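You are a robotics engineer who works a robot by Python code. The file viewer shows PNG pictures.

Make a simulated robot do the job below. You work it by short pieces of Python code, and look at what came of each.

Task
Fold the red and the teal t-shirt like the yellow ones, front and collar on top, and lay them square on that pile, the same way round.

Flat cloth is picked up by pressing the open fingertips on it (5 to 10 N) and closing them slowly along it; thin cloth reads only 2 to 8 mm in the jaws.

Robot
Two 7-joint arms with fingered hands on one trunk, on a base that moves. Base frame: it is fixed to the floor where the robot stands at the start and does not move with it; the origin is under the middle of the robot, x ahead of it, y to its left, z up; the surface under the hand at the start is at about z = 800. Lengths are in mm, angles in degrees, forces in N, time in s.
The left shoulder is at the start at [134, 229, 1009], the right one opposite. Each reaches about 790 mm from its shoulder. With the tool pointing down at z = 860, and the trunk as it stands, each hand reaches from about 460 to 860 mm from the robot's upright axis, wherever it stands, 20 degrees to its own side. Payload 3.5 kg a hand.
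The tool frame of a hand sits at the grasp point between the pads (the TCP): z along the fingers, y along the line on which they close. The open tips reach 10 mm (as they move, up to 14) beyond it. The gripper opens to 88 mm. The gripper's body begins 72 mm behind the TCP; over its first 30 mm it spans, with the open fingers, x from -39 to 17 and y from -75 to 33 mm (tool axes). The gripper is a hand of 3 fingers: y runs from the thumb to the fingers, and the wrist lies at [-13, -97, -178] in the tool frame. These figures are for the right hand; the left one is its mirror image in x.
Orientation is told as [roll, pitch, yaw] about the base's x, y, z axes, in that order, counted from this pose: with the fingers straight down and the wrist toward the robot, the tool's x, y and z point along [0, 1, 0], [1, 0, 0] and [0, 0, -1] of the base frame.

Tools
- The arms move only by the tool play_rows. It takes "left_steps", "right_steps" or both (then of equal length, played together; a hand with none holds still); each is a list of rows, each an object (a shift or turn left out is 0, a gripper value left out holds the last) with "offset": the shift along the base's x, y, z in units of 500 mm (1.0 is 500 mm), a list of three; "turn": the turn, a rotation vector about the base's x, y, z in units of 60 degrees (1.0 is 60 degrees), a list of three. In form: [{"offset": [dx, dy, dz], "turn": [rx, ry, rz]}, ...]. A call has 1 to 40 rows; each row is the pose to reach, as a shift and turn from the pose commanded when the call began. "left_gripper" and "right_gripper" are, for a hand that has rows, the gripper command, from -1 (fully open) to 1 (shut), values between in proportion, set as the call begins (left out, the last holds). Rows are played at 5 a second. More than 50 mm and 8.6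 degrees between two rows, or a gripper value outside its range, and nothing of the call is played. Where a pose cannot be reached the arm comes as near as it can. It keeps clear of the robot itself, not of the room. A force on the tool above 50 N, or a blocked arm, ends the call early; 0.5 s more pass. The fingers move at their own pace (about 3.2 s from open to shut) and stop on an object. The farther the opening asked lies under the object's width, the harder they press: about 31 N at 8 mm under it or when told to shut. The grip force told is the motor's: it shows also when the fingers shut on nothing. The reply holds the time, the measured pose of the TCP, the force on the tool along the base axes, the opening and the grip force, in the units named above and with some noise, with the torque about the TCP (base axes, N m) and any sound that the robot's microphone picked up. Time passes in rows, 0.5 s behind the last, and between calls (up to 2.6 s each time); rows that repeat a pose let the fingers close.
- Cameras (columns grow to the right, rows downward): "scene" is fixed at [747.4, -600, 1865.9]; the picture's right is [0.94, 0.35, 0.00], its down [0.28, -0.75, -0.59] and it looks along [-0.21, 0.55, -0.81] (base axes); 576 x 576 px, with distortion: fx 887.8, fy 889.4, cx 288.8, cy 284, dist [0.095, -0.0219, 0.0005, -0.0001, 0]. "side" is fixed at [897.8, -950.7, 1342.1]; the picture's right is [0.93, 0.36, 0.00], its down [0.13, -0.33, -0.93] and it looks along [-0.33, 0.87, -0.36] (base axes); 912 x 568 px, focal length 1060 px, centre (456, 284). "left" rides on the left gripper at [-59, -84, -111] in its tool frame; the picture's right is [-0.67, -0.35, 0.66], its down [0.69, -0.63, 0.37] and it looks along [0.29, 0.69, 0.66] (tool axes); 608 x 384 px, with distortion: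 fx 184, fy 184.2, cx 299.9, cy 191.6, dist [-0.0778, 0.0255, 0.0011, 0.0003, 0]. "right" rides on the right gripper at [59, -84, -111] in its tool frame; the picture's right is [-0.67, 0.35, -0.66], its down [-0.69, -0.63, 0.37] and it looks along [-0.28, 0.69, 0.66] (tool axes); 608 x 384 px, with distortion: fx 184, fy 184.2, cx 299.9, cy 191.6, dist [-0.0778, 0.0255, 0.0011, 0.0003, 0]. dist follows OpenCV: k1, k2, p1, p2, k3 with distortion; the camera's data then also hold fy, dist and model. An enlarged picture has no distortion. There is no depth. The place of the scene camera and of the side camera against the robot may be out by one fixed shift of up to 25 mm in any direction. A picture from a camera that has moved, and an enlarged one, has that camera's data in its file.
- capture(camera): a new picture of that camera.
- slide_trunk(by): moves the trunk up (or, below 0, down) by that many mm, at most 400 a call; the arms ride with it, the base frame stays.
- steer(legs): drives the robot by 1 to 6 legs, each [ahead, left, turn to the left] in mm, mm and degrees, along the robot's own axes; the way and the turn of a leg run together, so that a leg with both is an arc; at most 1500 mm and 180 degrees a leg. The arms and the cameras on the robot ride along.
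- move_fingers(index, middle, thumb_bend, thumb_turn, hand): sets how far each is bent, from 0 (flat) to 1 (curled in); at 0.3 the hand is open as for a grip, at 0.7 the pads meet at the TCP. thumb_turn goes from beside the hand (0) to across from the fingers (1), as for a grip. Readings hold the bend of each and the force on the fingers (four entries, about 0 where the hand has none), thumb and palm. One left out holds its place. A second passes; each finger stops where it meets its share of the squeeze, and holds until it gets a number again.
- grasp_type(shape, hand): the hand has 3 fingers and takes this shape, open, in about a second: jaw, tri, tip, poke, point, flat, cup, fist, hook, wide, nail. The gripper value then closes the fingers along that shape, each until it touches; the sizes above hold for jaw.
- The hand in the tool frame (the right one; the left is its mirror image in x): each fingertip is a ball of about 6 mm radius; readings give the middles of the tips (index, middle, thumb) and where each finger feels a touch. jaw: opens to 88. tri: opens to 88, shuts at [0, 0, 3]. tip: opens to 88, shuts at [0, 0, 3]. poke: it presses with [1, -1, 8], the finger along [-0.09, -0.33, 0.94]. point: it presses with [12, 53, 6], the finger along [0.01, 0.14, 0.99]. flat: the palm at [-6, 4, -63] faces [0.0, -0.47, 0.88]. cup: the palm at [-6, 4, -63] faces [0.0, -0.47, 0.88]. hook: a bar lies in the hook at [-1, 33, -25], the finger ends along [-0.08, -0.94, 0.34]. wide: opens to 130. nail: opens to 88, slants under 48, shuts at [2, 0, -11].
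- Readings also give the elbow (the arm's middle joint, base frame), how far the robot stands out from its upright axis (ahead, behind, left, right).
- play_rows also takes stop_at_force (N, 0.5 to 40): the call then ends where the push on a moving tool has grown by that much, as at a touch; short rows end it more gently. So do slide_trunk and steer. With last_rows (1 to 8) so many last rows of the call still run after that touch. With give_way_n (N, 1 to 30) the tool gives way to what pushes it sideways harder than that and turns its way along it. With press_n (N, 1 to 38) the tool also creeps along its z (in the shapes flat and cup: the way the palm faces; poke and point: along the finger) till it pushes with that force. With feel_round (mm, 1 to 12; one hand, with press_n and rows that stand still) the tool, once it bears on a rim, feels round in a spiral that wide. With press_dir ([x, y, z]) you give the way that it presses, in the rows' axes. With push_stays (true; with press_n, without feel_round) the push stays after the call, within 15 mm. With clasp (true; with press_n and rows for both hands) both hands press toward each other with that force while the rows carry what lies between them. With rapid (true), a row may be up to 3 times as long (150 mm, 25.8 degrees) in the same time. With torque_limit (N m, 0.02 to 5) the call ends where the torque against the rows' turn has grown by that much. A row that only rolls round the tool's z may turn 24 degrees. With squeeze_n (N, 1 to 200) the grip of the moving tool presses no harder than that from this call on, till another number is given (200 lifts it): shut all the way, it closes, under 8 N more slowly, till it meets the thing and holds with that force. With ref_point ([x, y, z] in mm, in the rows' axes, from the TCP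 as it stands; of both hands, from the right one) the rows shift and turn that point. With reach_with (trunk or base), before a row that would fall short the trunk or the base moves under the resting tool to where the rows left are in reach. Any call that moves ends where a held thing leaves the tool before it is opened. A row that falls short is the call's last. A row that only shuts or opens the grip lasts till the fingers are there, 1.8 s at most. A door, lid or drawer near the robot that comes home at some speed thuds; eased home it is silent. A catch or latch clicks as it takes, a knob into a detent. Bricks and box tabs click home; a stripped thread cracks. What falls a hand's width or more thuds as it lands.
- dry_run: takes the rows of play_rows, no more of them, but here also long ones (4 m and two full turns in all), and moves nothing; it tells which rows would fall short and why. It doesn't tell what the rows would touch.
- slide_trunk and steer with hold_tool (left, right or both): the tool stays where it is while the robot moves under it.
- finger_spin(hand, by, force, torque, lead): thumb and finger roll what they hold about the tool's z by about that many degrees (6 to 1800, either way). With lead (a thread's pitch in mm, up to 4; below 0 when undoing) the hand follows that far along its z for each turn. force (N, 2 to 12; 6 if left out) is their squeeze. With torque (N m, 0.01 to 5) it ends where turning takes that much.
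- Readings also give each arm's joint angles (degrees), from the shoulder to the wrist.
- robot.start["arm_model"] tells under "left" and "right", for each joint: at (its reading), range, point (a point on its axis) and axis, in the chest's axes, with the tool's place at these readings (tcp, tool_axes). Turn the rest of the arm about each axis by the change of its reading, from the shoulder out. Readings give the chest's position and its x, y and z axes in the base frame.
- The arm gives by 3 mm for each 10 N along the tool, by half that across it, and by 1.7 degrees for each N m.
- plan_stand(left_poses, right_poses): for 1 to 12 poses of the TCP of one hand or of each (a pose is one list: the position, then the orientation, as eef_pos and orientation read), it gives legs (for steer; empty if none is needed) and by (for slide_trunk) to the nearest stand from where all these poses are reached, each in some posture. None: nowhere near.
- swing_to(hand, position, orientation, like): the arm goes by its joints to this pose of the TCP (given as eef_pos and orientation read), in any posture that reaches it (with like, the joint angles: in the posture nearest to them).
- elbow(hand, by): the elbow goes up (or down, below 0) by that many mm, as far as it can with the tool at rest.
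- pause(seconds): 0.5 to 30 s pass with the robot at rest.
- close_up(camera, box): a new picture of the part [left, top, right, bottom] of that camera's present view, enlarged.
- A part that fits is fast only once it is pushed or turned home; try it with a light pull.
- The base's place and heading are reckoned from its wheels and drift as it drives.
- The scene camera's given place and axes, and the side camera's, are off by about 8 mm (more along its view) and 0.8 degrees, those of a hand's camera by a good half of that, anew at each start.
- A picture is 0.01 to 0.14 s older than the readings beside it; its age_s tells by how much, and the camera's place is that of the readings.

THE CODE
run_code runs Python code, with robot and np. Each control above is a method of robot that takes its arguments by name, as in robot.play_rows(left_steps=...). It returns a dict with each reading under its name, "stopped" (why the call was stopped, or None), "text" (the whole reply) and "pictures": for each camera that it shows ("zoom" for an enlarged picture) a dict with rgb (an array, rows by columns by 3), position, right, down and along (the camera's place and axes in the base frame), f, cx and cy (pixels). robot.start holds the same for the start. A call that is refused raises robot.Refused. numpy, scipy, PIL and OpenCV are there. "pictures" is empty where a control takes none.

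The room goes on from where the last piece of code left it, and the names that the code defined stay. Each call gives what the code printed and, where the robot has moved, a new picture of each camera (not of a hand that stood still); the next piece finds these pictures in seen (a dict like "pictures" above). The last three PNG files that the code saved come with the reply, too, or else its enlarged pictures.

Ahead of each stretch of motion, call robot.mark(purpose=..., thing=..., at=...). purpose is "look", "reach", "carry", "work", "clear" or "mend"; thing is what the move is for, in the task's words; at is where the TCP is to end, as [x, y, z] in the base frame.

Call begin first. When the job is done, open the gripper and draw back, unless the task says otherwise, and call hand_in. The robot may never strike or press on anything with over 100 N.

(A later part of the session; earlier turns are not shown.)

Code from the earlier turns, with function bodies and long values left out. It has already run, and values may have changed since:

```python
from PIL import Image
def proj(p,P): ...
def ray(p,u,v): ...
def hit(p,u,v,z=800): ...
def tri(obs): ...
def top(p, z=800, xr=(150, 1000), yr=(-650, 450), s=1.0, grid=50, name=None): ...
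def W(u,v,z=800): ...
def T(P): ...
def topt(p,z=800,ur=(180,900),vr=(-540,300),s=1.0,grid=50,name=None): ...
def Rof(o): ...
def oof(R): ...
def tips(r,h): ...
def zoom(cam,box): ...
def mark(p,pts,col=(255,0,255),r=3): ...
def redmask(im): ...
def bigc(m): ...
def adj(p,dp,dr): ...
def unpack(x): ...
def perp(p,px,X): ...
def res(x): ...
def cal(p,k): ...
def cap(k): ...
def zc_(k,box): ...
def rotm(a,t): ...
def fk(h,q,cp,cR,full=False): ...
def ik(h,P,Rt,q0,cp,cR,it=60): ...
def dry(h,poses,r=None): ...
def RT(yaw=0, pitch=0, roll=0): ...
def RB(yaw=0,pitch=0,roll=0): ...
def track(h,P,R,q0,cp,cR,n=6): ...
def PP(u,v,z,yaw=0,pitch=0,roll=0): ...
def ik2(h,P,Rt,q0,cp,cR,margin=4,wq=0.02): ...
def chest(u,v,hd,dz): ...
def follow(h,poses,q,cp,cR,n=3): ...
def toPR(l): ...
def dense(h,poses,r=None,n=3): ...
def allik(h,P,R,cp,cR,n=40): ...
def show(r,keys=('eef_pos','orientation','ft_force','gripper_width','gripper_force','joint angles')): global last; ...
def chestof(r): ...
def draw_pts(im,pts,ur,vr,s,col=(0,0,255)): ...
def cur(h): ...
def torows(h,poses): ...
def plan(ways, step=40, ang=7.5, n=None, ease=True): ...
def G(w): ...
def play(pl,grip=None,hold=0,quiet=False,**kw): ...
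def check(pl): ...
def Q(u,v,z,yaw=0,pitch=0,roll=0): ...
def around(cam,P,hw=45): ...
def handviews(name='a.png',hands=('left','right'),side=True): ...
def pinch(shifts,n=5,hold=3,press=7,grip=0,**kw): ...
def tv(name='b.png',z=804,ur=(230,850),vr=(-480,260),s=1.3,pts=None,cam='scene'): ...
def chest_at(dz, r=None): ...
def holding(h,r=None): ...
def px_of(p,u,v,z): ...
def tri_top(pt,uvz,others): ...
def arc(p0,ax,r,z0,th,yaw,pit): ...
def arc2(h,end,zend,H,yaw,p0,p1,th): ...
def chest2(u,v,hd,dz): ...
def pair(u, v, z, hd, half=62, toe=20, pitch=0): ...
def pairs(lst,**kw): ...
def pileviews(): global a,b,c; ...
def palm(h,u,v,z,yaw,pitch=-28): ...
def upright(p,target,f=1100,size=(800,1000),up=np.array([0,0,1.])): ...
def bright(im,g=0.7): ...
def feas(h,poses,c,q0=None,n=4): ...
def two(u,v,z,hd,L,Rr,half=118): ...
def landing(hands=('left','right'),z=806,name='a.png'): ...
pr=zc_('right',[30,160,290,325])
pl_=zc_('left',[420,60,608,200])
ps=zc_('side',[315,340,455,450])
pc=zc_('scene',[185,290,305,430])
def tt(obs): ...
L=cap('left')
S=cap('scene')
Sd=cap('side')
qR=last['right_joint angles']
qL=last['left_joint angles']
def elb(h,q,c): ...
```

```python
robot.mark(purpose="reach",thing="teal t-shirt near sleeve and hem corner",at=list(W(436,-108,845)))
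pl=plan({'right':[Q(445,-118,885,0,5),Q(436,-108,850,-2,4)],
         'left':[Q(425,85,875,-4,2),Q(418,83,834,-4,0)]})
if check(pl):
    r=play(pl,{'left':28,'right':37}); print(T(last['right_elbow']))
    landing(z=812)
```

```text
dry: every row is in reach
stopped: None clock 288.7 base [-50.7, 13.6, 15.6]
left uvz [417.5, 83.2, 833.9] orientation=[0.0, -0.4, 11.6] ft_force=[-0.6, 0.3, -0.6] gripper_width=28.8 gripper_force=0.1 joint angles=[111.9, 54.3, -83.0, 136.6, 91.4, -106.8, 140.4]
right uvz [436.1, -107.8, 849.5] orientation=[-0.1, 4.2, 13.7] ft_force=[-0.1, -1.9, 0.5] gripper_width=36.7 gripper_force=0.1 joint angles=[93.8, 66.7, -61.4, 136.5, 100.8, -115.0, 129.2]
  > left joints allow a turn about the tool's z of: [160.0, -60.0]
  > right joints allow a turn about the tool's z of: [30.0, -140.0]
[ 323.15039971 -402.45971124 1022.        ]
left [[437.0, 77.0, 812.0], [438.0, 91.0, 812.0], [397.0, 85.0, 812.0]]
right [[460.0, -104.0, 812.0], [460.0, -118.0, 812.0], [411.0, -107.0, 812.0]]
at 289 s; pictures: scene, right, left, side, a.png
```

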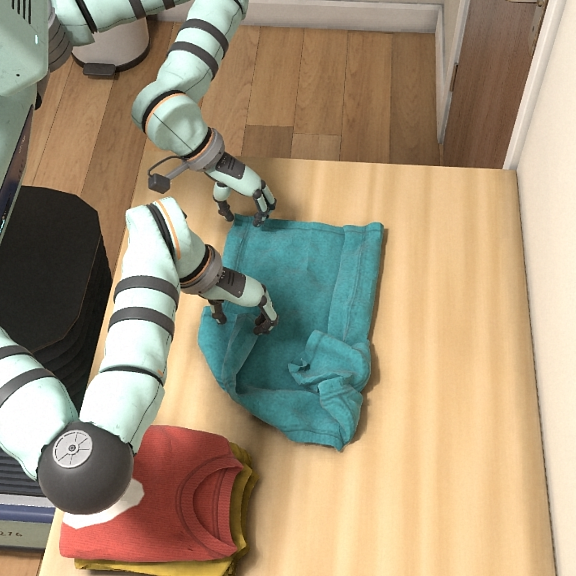

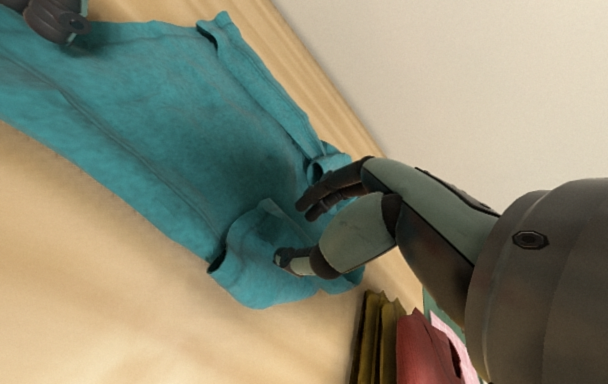

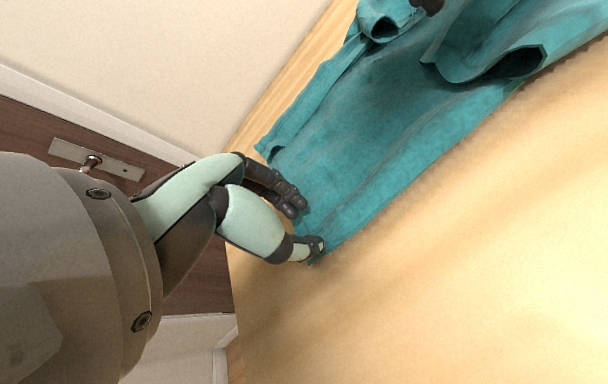

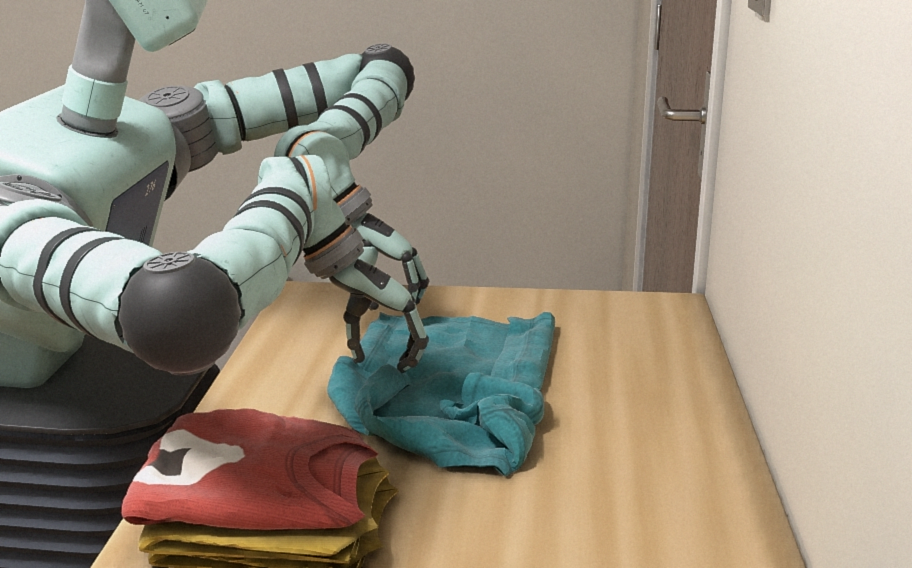

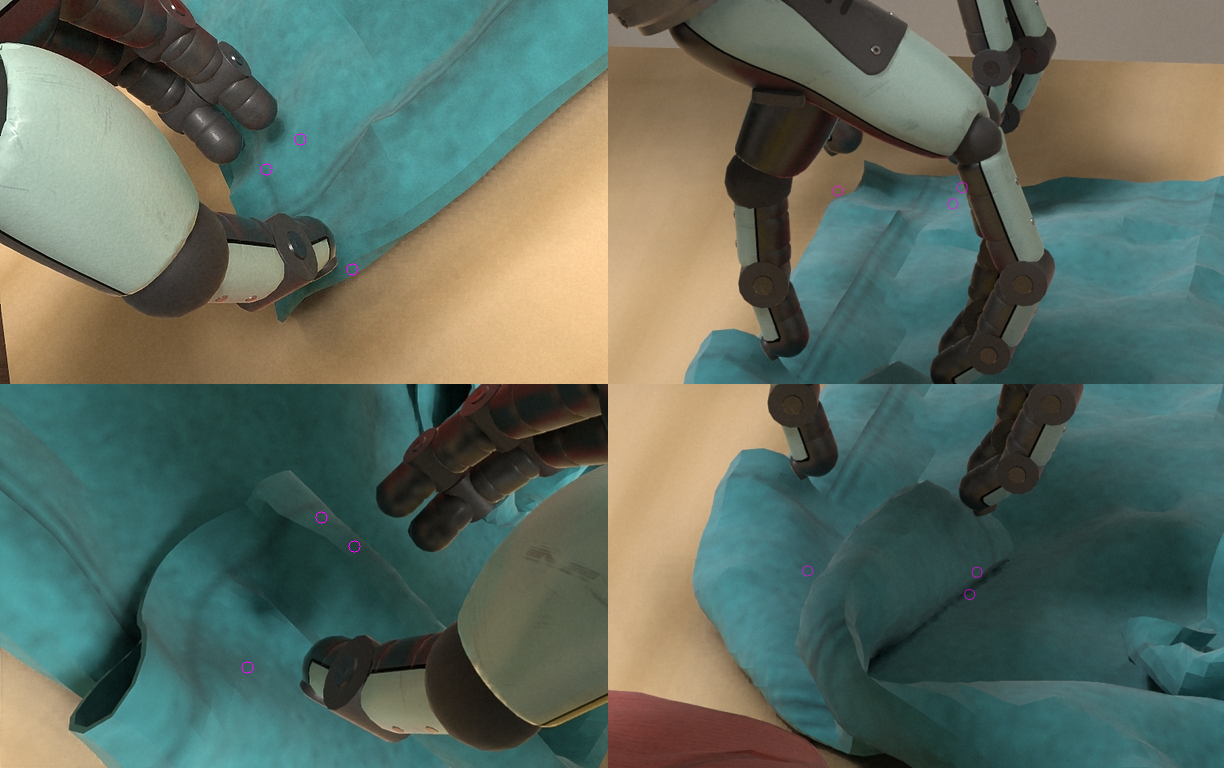

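```python
pl=plan({'right':[Q(438,-107,819,-3,2)],'left':[Q(417,82,815,-4)]},step=12)
r=play(pl)
r=play({'right':[cur('right')]*6},{'right':0}); print('R',holding('right'))
r=play({'left':[cur('left')]*5},press_n=7)
yl=cur('left')[1][:,1]
r=pinch({'left':yl*14})
print(holding('left'),holding('right'))
handviews()
```

```text
stopped: None clock 289.7 base [-50.7, 13.6, 15.6]
left uvz [417.7, 82.2, 814.7] orientation=[0.0, 0.3, 11.7] ft_force=[-0.1, -1.0, -1.0] gripper_width=28.8 gripper_force=0.1 joint angles=[109.3, 53.0, -84.3, 135.9, 88.2, -106.3, 140.6]
right uvz [437.9, -107.8, 819.5] orientation=[-0.2, 2.0, 12.3] ft_force=[-0.2, -1.0, 0.5] gripper_width=36.7 gripper_force=0.0 joint angles=[89.7, 64.9, -64.4, 137.6, 92.5, -115.4, 132.6]
  > left joints allow a turn about the tool's z of: [160.0, -20.0]
  > right joints allow a turn about the tool's z of: [30.0, -150.0]
stopped: None clock 293.2 base [-50.7, 13.6, 15.6]
left uvz [417.6, 82.2, 814.8] orientation=[0.0, 0.3, 11.6] ft_force=[-0.2, -1.0, -0.9] gripper_width=28.8 gripper_force=0.1 joint angles=[109.3, 53.0, -84.3, 135.9, 88.2, -106.3, 140.6]
right uvz [438.0, -107.4, 818.9] orientation=[-0.2, 2.0, 12.3] ft_force=[0.2, -1.5, 0.9] gripper_width=0.0 gripper_force=30.7 joint angles=[89.7, 64.8, -64.4, 137.5, 92.4, -115.4, 132.5]
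  > right joints allow a turn about the tool's z of: [30.0, -150.0]
R 10.1
stopped: None clock 294.5 base [-50.7, 13.6, 15.6]
left uvz [418.1, 81.9, 810.9] orientation=[-0.1, -0.2, 11.6] ft_force=[-0.2, -0.6, 8.2] gripper_width=28.8 gripper_force=0.0 joint angles=[108.5, 52.8, -84.8, 135.9, 86.7, -106.4, 141.0]
right uvz [437.6, -107.5, 818.9] orientation=[-0.2, 2.0, 12.3] ft_force=[0.2, -1.5, 1.0] gripper_width=0.0 gripper_force=31.1 joint angles=[89.6, 64.7, -64.4, 137.4, 92.2, -115.3, 132.4]
  > left joints allow a turn about the tool's z of: [160.0, -20.0]
stopped: None clock 296.6 base [-50.7, 13.6, 15.6]
left uvz [431.6, 80.7, 811.5] orientation=[0.0, 0.2, 11.6] ft_force=[-1.2, -1.2, 4.4] gripper_width=0.0 gripper_force=31.4 joint angles=[107.9, 52.9, -83.9, 133.0, 86.4, -104.5, 137.1]
right uvz [437.6, -107.4, 819.0] orientation=[-0.2, 2.0, 12.3] ft_force=[0.2, -1.3, 0.9] gripper_width=0.0 gripper_force=31.1 joint angles=[89.6, 64.7, -64.4, 137.4, 92.3, -115.3, 132.5]
  > left joints allow a turn about the tool's z of: [160.0, -30.0]
left [0.0, 0.0, 0.0, 0.0, 0.1, 0.0] [[-4.7, 0.2, 3.2], [9.4, 3.2, 3.4], [1.4, -9.3, 3.2]]
11.0 10.1
at 297 s; pictures: scene, right, left, side, a.png
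```

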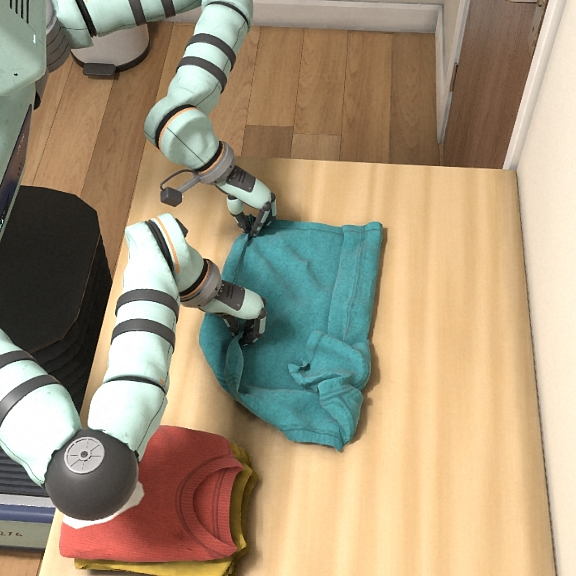

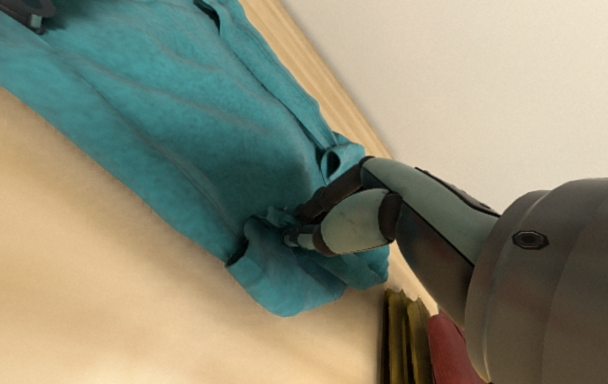

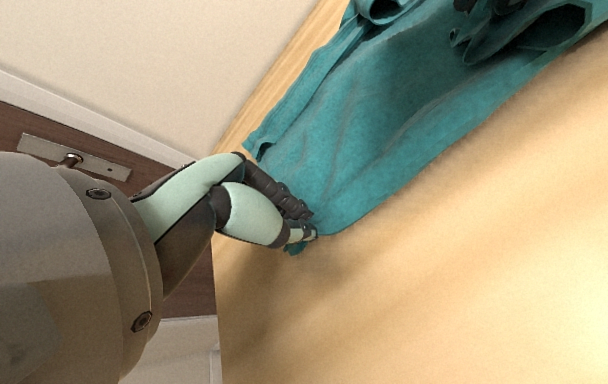

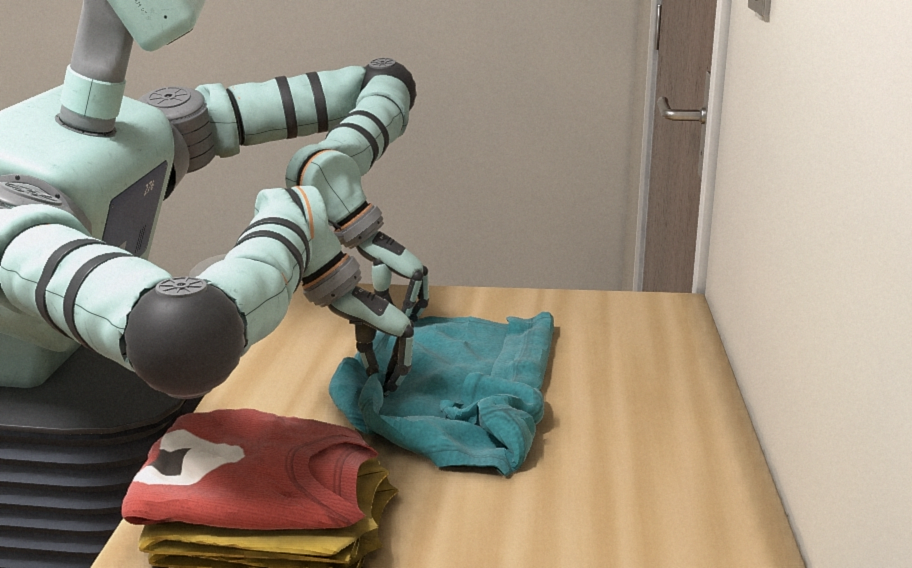

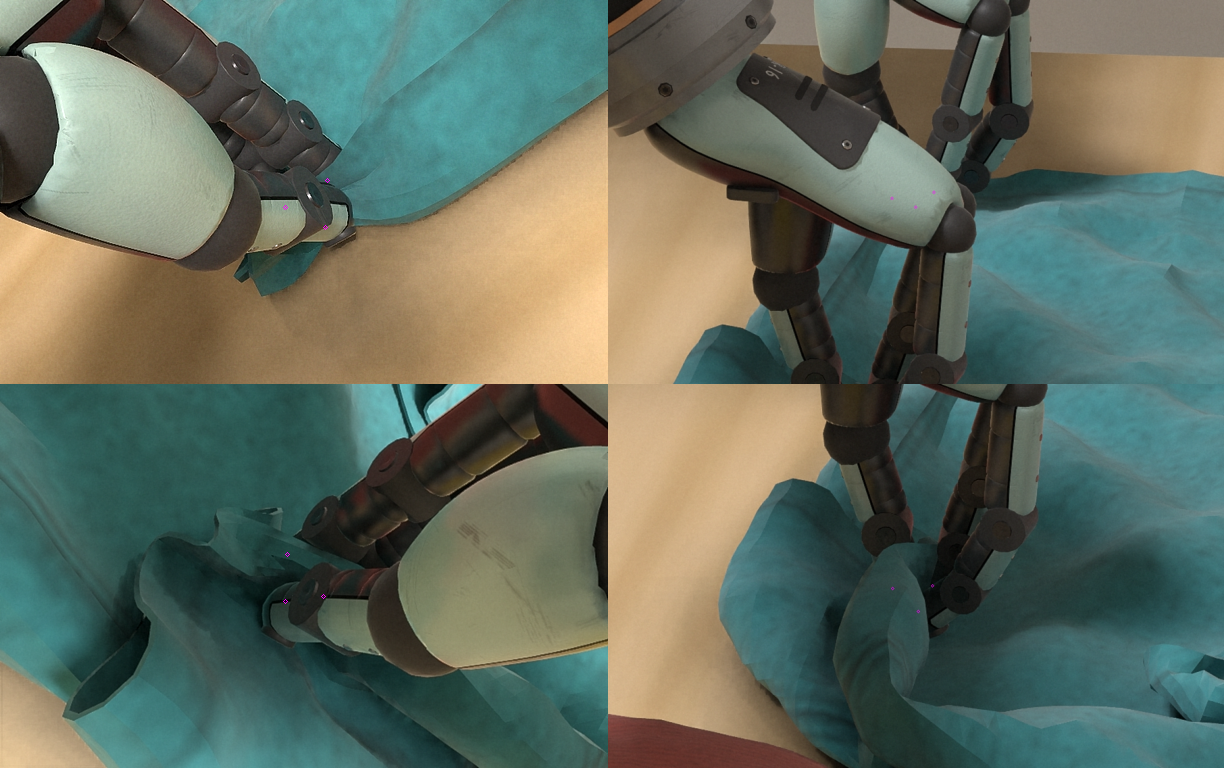

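```python
robot.mark(purpose="work",thing="teal t-shirt near side fold",at=list(W(550,-155,850)))
wl=arc2('left',(507,77),826,42,-4,0,22,[25,55,90,120,140])
wr=[Q(432,-118,855,-6,3),Q(430,-140,893,-12,6),Q(458,-154,912,-20,11),Q(500,-157,904,-27,15),Q(528,-156,888,-30,18)]
print([T(p[0]).round().tolist() for p in wl])
pl=plan({'right':wr,'left':wl},step=22)
if check(pl):
    r=play(pl); print(holding('left'),holding('right'),T(last['right_elbow']))
    Image.fromarray(zc_('side',[310,280,720,500])['rgb']).save('a.png'); tv(ur=(330,760),vr=(-300,160),s=2)
```

```text
[[435.0, 81.0, 831.0], [448.0, 80.0, 850.0], [469.0, 79.0, 861.0], [488.0, 78.0, 858.0], [498.0, 77.0, 850.0]]
dry: every row is in reach
stopped: None clock 299.0 base [-50.7, 13.6, 15.6]
left uvz [498.3, 78.2, 847.6] orientation=[0.1, 16.9, 11.9] ft_force=[0.6, -0.8, 0.5] gripper_width=0.0 gripper_force=31.3 joint angles=[110.4, 51.4, -77.1, 106.9, 109.1, -98.9, 107.8]
right uvz [528.4, -155.9, 887.6] orientation=[-0.1, 17.8, -14.2] ft_force=[0.2, -1.6, 0.9] gripper_width=0.0 gripper_force=30.4 joint angles=[102.1, 65.5, -63.9, 105.1, 121.1, -121.1, 132.3]
  > left joints allow a turn about the tool's z of: [120.0, -80.0]
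  > right joints allow a turn about the tool's z of: [60.0, -130.0]
9.1 10.1 [ 331.33077383 -388.13904508 1050.        ]
at 299 s; pictures: scene, right, left, side, a.png, b.png
```

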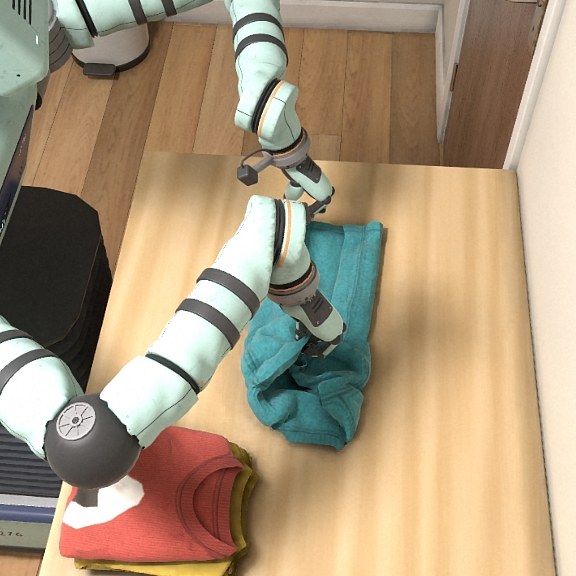

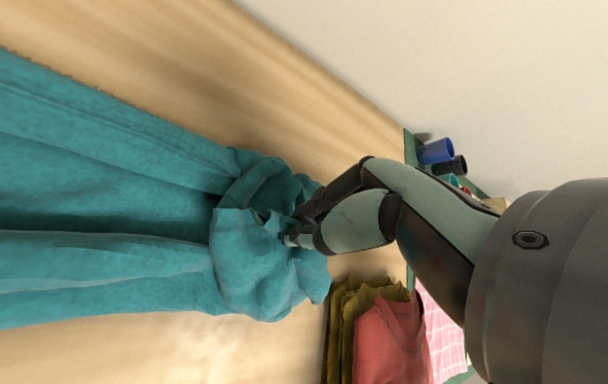

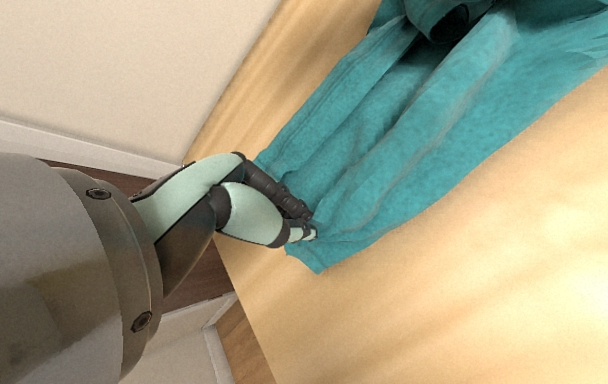

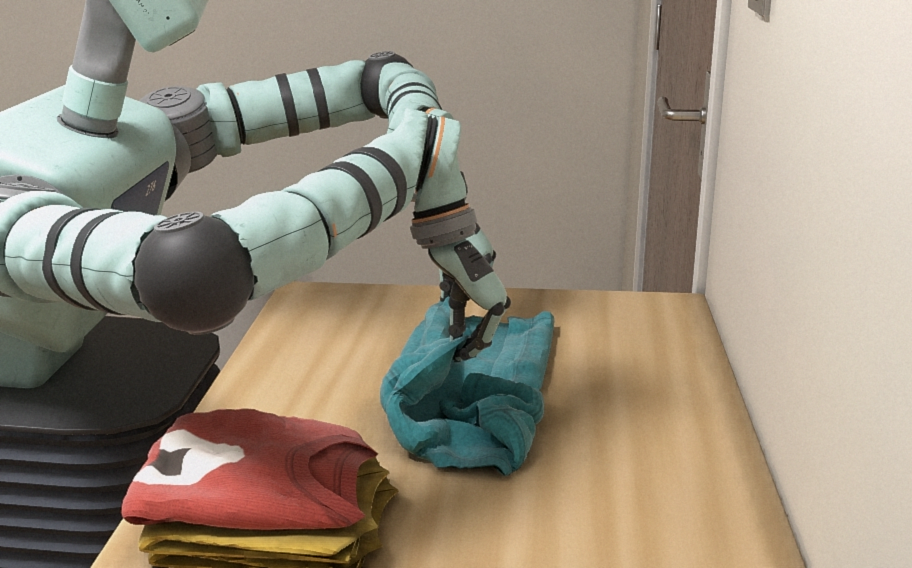

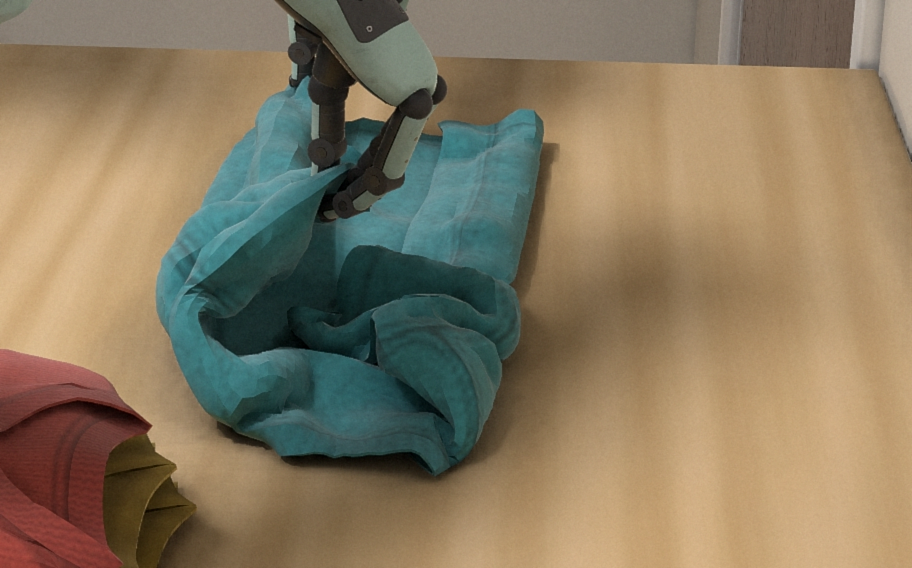

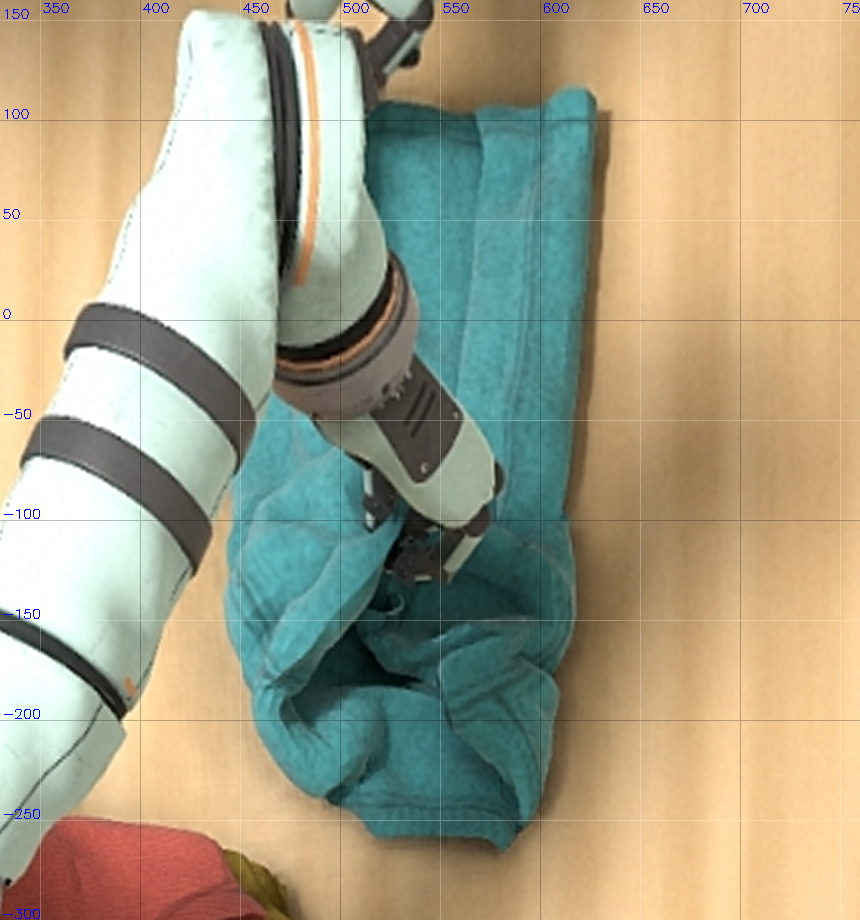

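```python
pl=plan({'right':[Q(540,-165,872,-30,20),Q(543,-172,848,-30,20)],'left':[Q(504,77,838,-4,20),Q(508,77,825,-4,22)]},step=14)
r=play(pl); print(holding('left'),holding('right'),T(last['right_elbow']))
robot.mark(purpose="clear",thing="teal t-shirt",at=list(W(600,-120,950)))
pl=plan({'right':[Q(548,-173,848,-30,20),Q(568,-178,850,-30,18),Q(578,-178,878,-26,12),Q(600,-150,960,15,0)],
         'left':[Q(515,77,823,-4,22),Q(543,75,822,-4,18),Q(550,78,852,-8,12),Q(505,125,935,-55,0)]},step=18)
pl={h:[cur(h)]*1+p for h,p in pl.items()}
if check(pl):
    r=play(pl,{'left':26,'right':30}); print(T(last['right_elbow']))
    Image.fromarray(zc_('side',[310,280,720,500])['rgb']).save('a.png'); tv(ur=(330,760),vr=(-300,160),s=2)
```

```text
stopped: None clock 300.3 base [-50.7, 13.6, 15.6]
left uvz [507.9, 76.6, 824.3] orientation=[-0.2, 22.2, 11.9] ft_force=[-0.4, -0.3, 0.4] gripper_width=0.0 gripper_force=31.1 joint angles=[107.7, 48.6, -77.3, 100.1, 111.5, -98.0, 102.4]
right uvz [543.7, -171.9, 848.3] orientation=[0.3, 19.9, -14.1] ft_force=[-0.8, -0.5, 0.6] gripper_width=0.0 gripper_force=30.6 joint angles=[95.2, 65.0, -62.1, 101.6, 114.8, -115.8, 125.1]
  > left joints allow a turn about the tool's z of: [110.0, -80.0]
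  > right joints allow a turn about the tool's z of: [60.0, -130.0]
9.1 10.1 [ 329.70717115 -393.91519556 1023.        ]
dry: every row is in reach
stopped: None clock 304.3 base [-50.7, 13.6, 15.6]
left uvz [505.2, 125.1, 935.2] orientation=[0.3, 0.0, -39.4] ft_force=[-1.1, -1.2, -0.1] gripper_width=27.4 gripper_force=0.0 joint angles=[96.6, 67.6, -51.8, 111.4, 115.1, -81.1, 36.3]
right uvz [600.2, -150.3, 960.0] orientation=[-0.1, 0.3, 30.5] ft_force=[-0.1, -0.5, 1.1] gripper_width=31.9 gripper_force=0.0 joint angles=[94.0, 61.8, -42.5, 96.5, 102.2, -103.6, 69.4]
  > left joints allow a turn about the tool's z of: [70.0, -140.0]
  > right joints allow a turn about the tool's z of: [110.0, -90.0]
[ 336.2639426  -385.37067988 1021.        ]
at 304 s; pictures: scene, right, left, side, a.png, b.png
```

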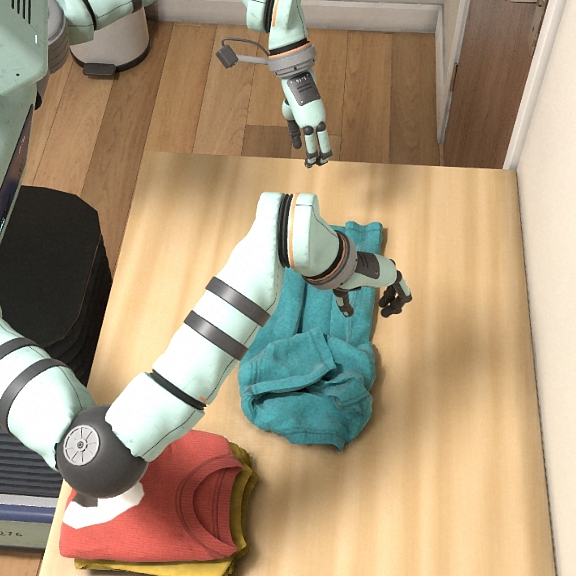

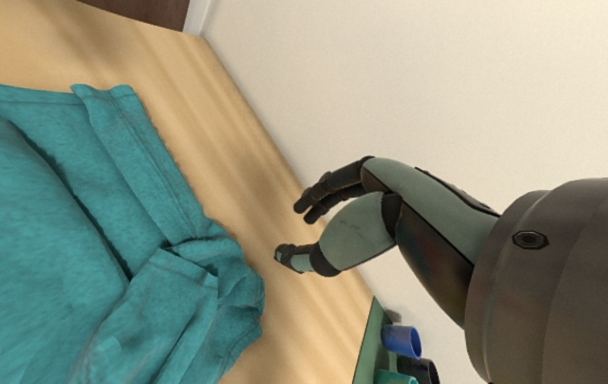

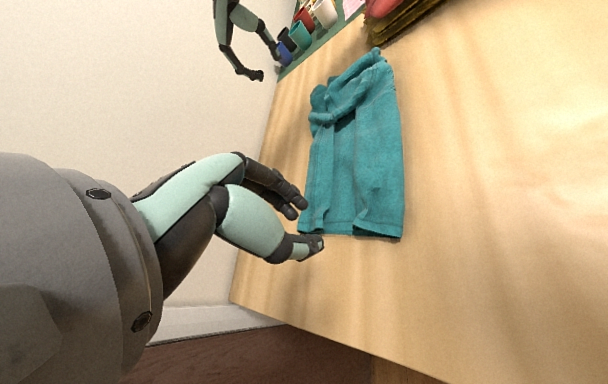

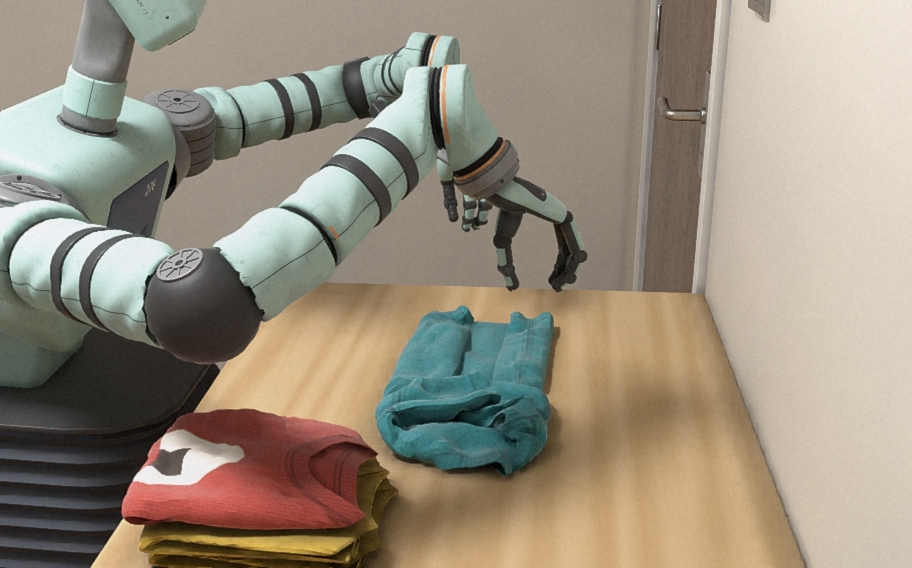

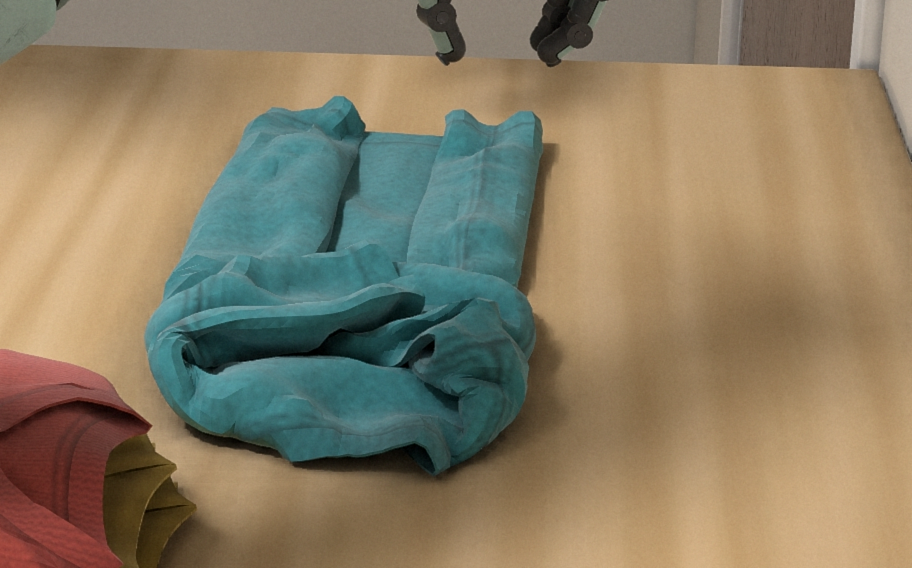

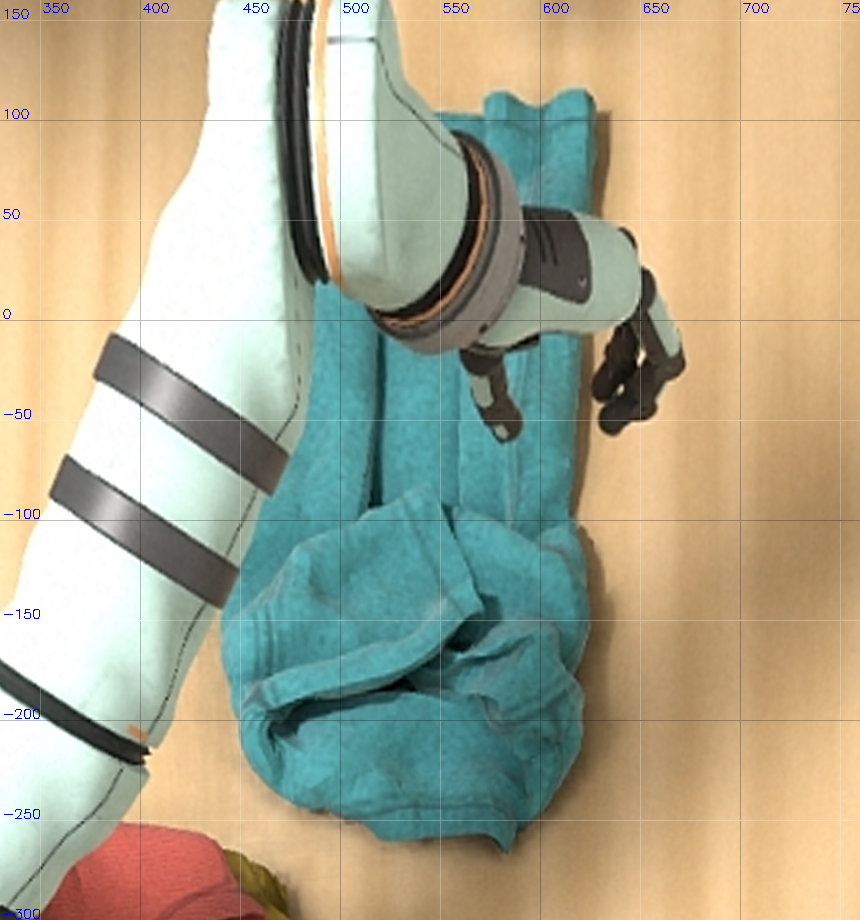

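```python
L=cap('left'); Image.fromarray(topt(L,z=812,ur=(420,680),vr=(-40,150),s=3.5)).save('b.png')
robot.mark(purpose="reach",thing="teal t-shirt hem",at=list(W(603,80,845)))
pl=plan({'right':[Q(612,-20,935,60,0),Q(606,70,875,84,0),Q(604,80,845,86,0)],
         'left':[Q(493,110,905,-78),Q(490,92,868,-92),Q(489,87,845,-94)]})
if check(pl):
    r=play(pl,{'left':32,'right':32}); print(T(last['right_elbow']),T(last['left_elbow']))
    landing()
```

```text
dry: every row is in reach
stopped: None clock 307.5 base [-50.7, 13.6, 15.6]
left uvz [488.8, 87.8, 844.7] orientation=[-0.3, -0.1, -78.4] ft_force=[-1.2, 0.0, 0.7] gripper_width=31.9 gripper_force=0.0 joint angles=[84.9, 53.6, -49.3, 100.7, 127.3, -85.8, -7.5]
right uvz [603.6, 80.0, 844.8] orientation=[0.1, -0.1, 101.7] ft_force=[0.7, 0.8, 1.7] gripper_width=33.3 gripper_force=0.0 joint angles=[94.4, 20.4, -37.9, 56.1, 110.5, -95.9, -10.9]
  > left joints allow a turn about the tool's z of: [50.0, -180.0]
  > right joints allow a turn about the tool's z of: [70.0, -20.0]
[ 389.1507396  -193.52442189  950.        ] [349.59017196 415.91791458 962.        ]
left [[482.0, 66.0, 806.0], [497.0, 65.0, 806.0], [490.0, 112.0, 806.0]]
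right [[600.0, 102.0, 806.0], [614.0, 101.0, 806.0], [602.0, 58.0, 806.0]]
at 308 s; pictures: scene, right, left, side, b.png, a.png
```

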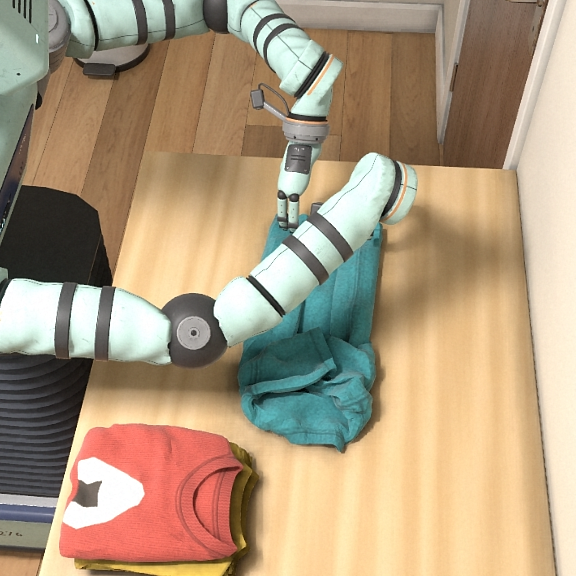

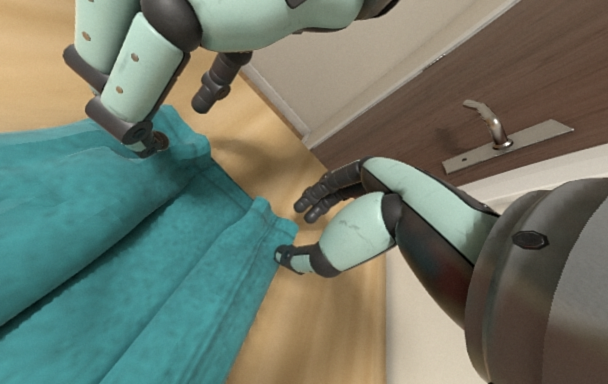

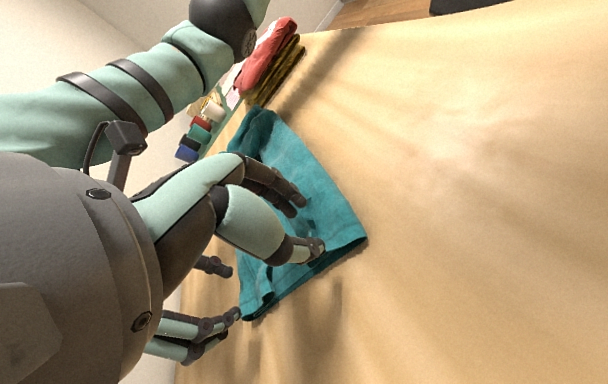

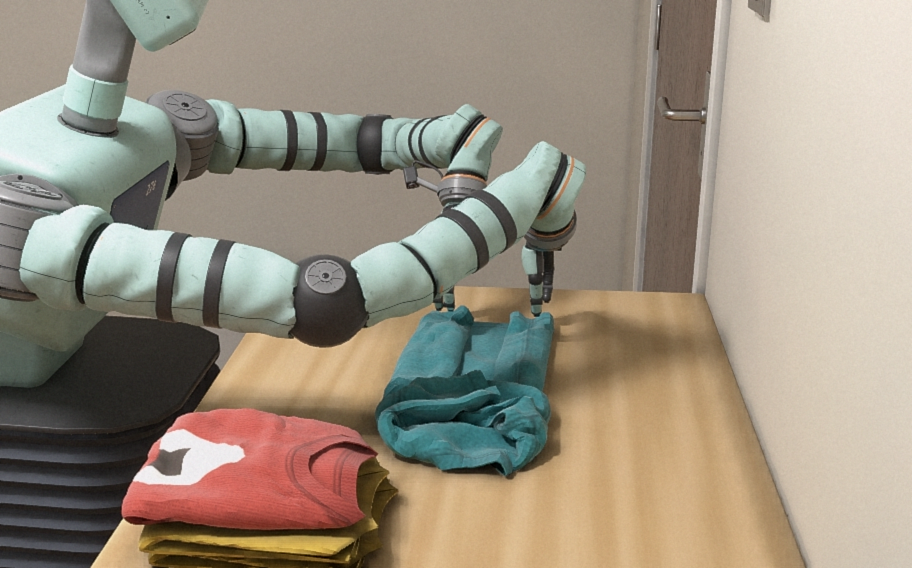

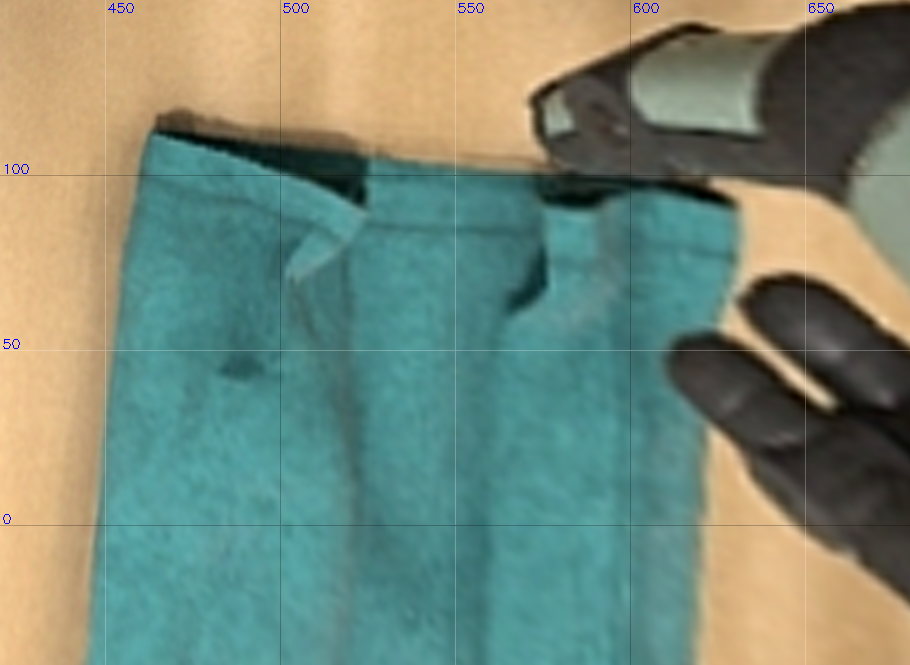

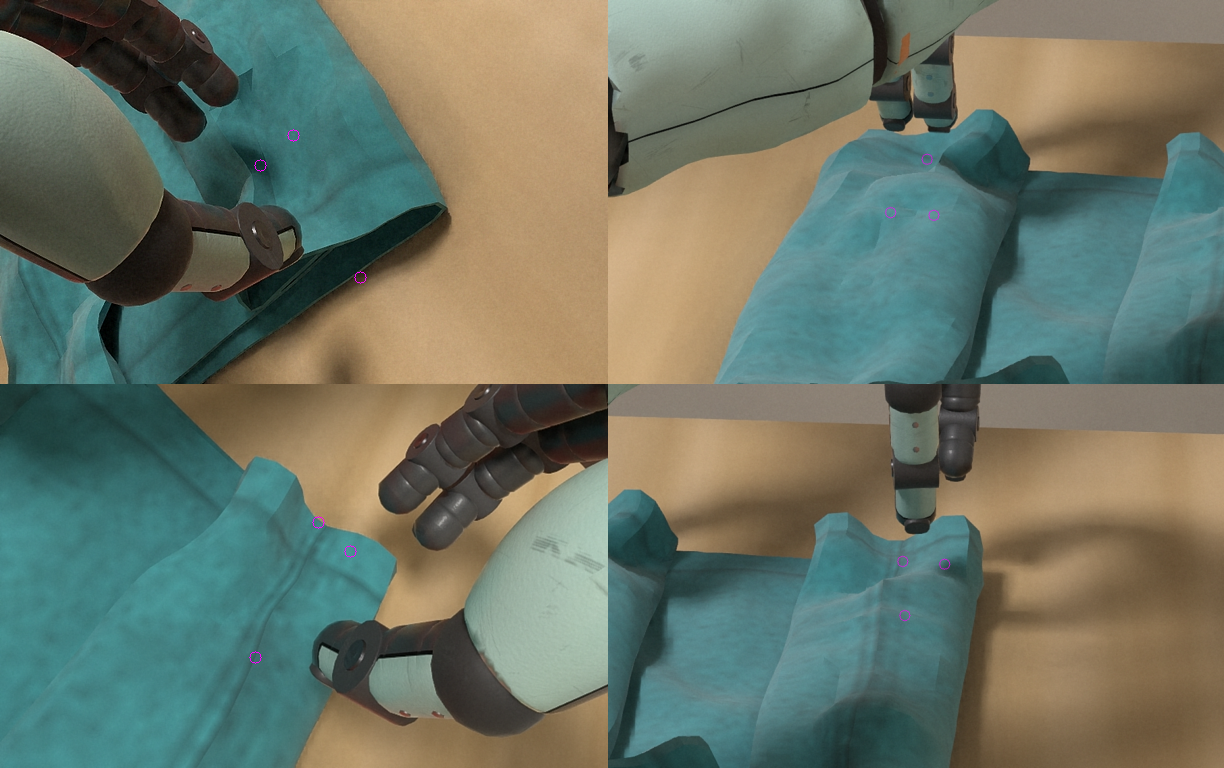

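```python
pl=plan({'right':[Q(603,83,817,86)],'left':[Q(488,90,817,-94)]},step=12)
r=play(pl)
r=play({h:[cur(h)]*6 for h in('left','right')},press_n=8)
yl=cur('left')[1][:,1]; yr=cur('right')[1][:,1]
r=pinch({'left':yl*15,'right':-yr*12})
print(holding('left'),holding('right'))
handviews()
```

```text
stopped: None clock 309.1 base [-50.7, 13.6, 15.6]
left uvz [487.8, 89.7, 817.0] orientation=[0.1, 0.0, -78.4] ft_force=[-1.7, -1.1, 1.0] gripper_width=32.2 gripper_force=0.1 joint angles=[81.3, 53.0, -49.6, 101.4, 123.5, -83.5, -9.6]
right uvz [603.1, 83.0, 817.6] orientation=[0.0, 0.0, 101.7] ft_force=[1.0, -0.1, 1.5] gripper_width=33.3 gripper_force=0.0 joint angles=[91.9, 19.2, -38.3, 55.7, 107.9, -93.3, -13.3]
  > left joints allow a turn about the tool's z of: [60.0, -180.0]
  > right joints allow a turn about the tool's z of: [70.0, -20.0]
stopped: None clock 310.8 base [-50.7, 13.6, 15.6]
left uvz [487.6, 89.0, 812.9] orientation=[0.2, -0.3, -78.3] ft_force=[-0.6, -0.3, 7.4] gripper_width=32.2 gripper_force=0.2 joint angles=[80.6, 52.7, -49.5, 101.1, 122.8, -83.0, -10.3]
right uvz [602.7, 83.2, 812.0] orientation=[0.0, 0.0, 101.7] ft_force=[0.3, 0.9, 7.9] gripper_width=33.3 gripper_force=0.0 joint angles=[91.5, 18.8, -38.4, 55.0, 107.3, -92.7, -14.2]
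  > left joints allow a turn about the tool's z of: [60.0, -180.0]
  > right joints allow a turn about the tool's z of: [70.0, -20.0]
stopped: None clock 312.9 base [-50.7, 13.7, 15.6]
left uvz [486.5, 74.1, 813.1] orientation=[0.2, -0.2, -78.4] ft_force=[-0.6, -0.4, 5.9] gripper_width=0.0 gripper_force=30.7 joint angles=[81.9, 50.5, -50.5, 100.5, 121.5, -82.6, -8.7]
right uvz [601.8, 72.2, 812.8] orientation=[0.0, 0.0, 101.7] ft_force=[-0.4, 0.1, 8.7] gripper_width=0.0 gripper_force=30.9 joint angles=[90.4, 20.5, -38.0, 57.3, 108.1, -93.5, -13.7]
  > left joints allow a turn about the tool's z of: [60.0, -170.0]
  > right joints allow a turn about the tool's z of: [70.0, -20.0]
left [0.0, 0.0, 0.0, 0.0, 0.0, 0.1] [[-6.4, 1.7, 3.4], [8.8, 1.4, 2.8], [0.2, -11.8, 3.1]]
right [0.0, 0.0, 0.0, 0.0, 0.0, 0.0] [[4.8, 3.2, 4.5], [-9.0, 2.9, 3.9], [0.7, -12.1, 3.3]]
13.4 15.1
at 313 s; pictures: scene, right, left, side, a.png
```

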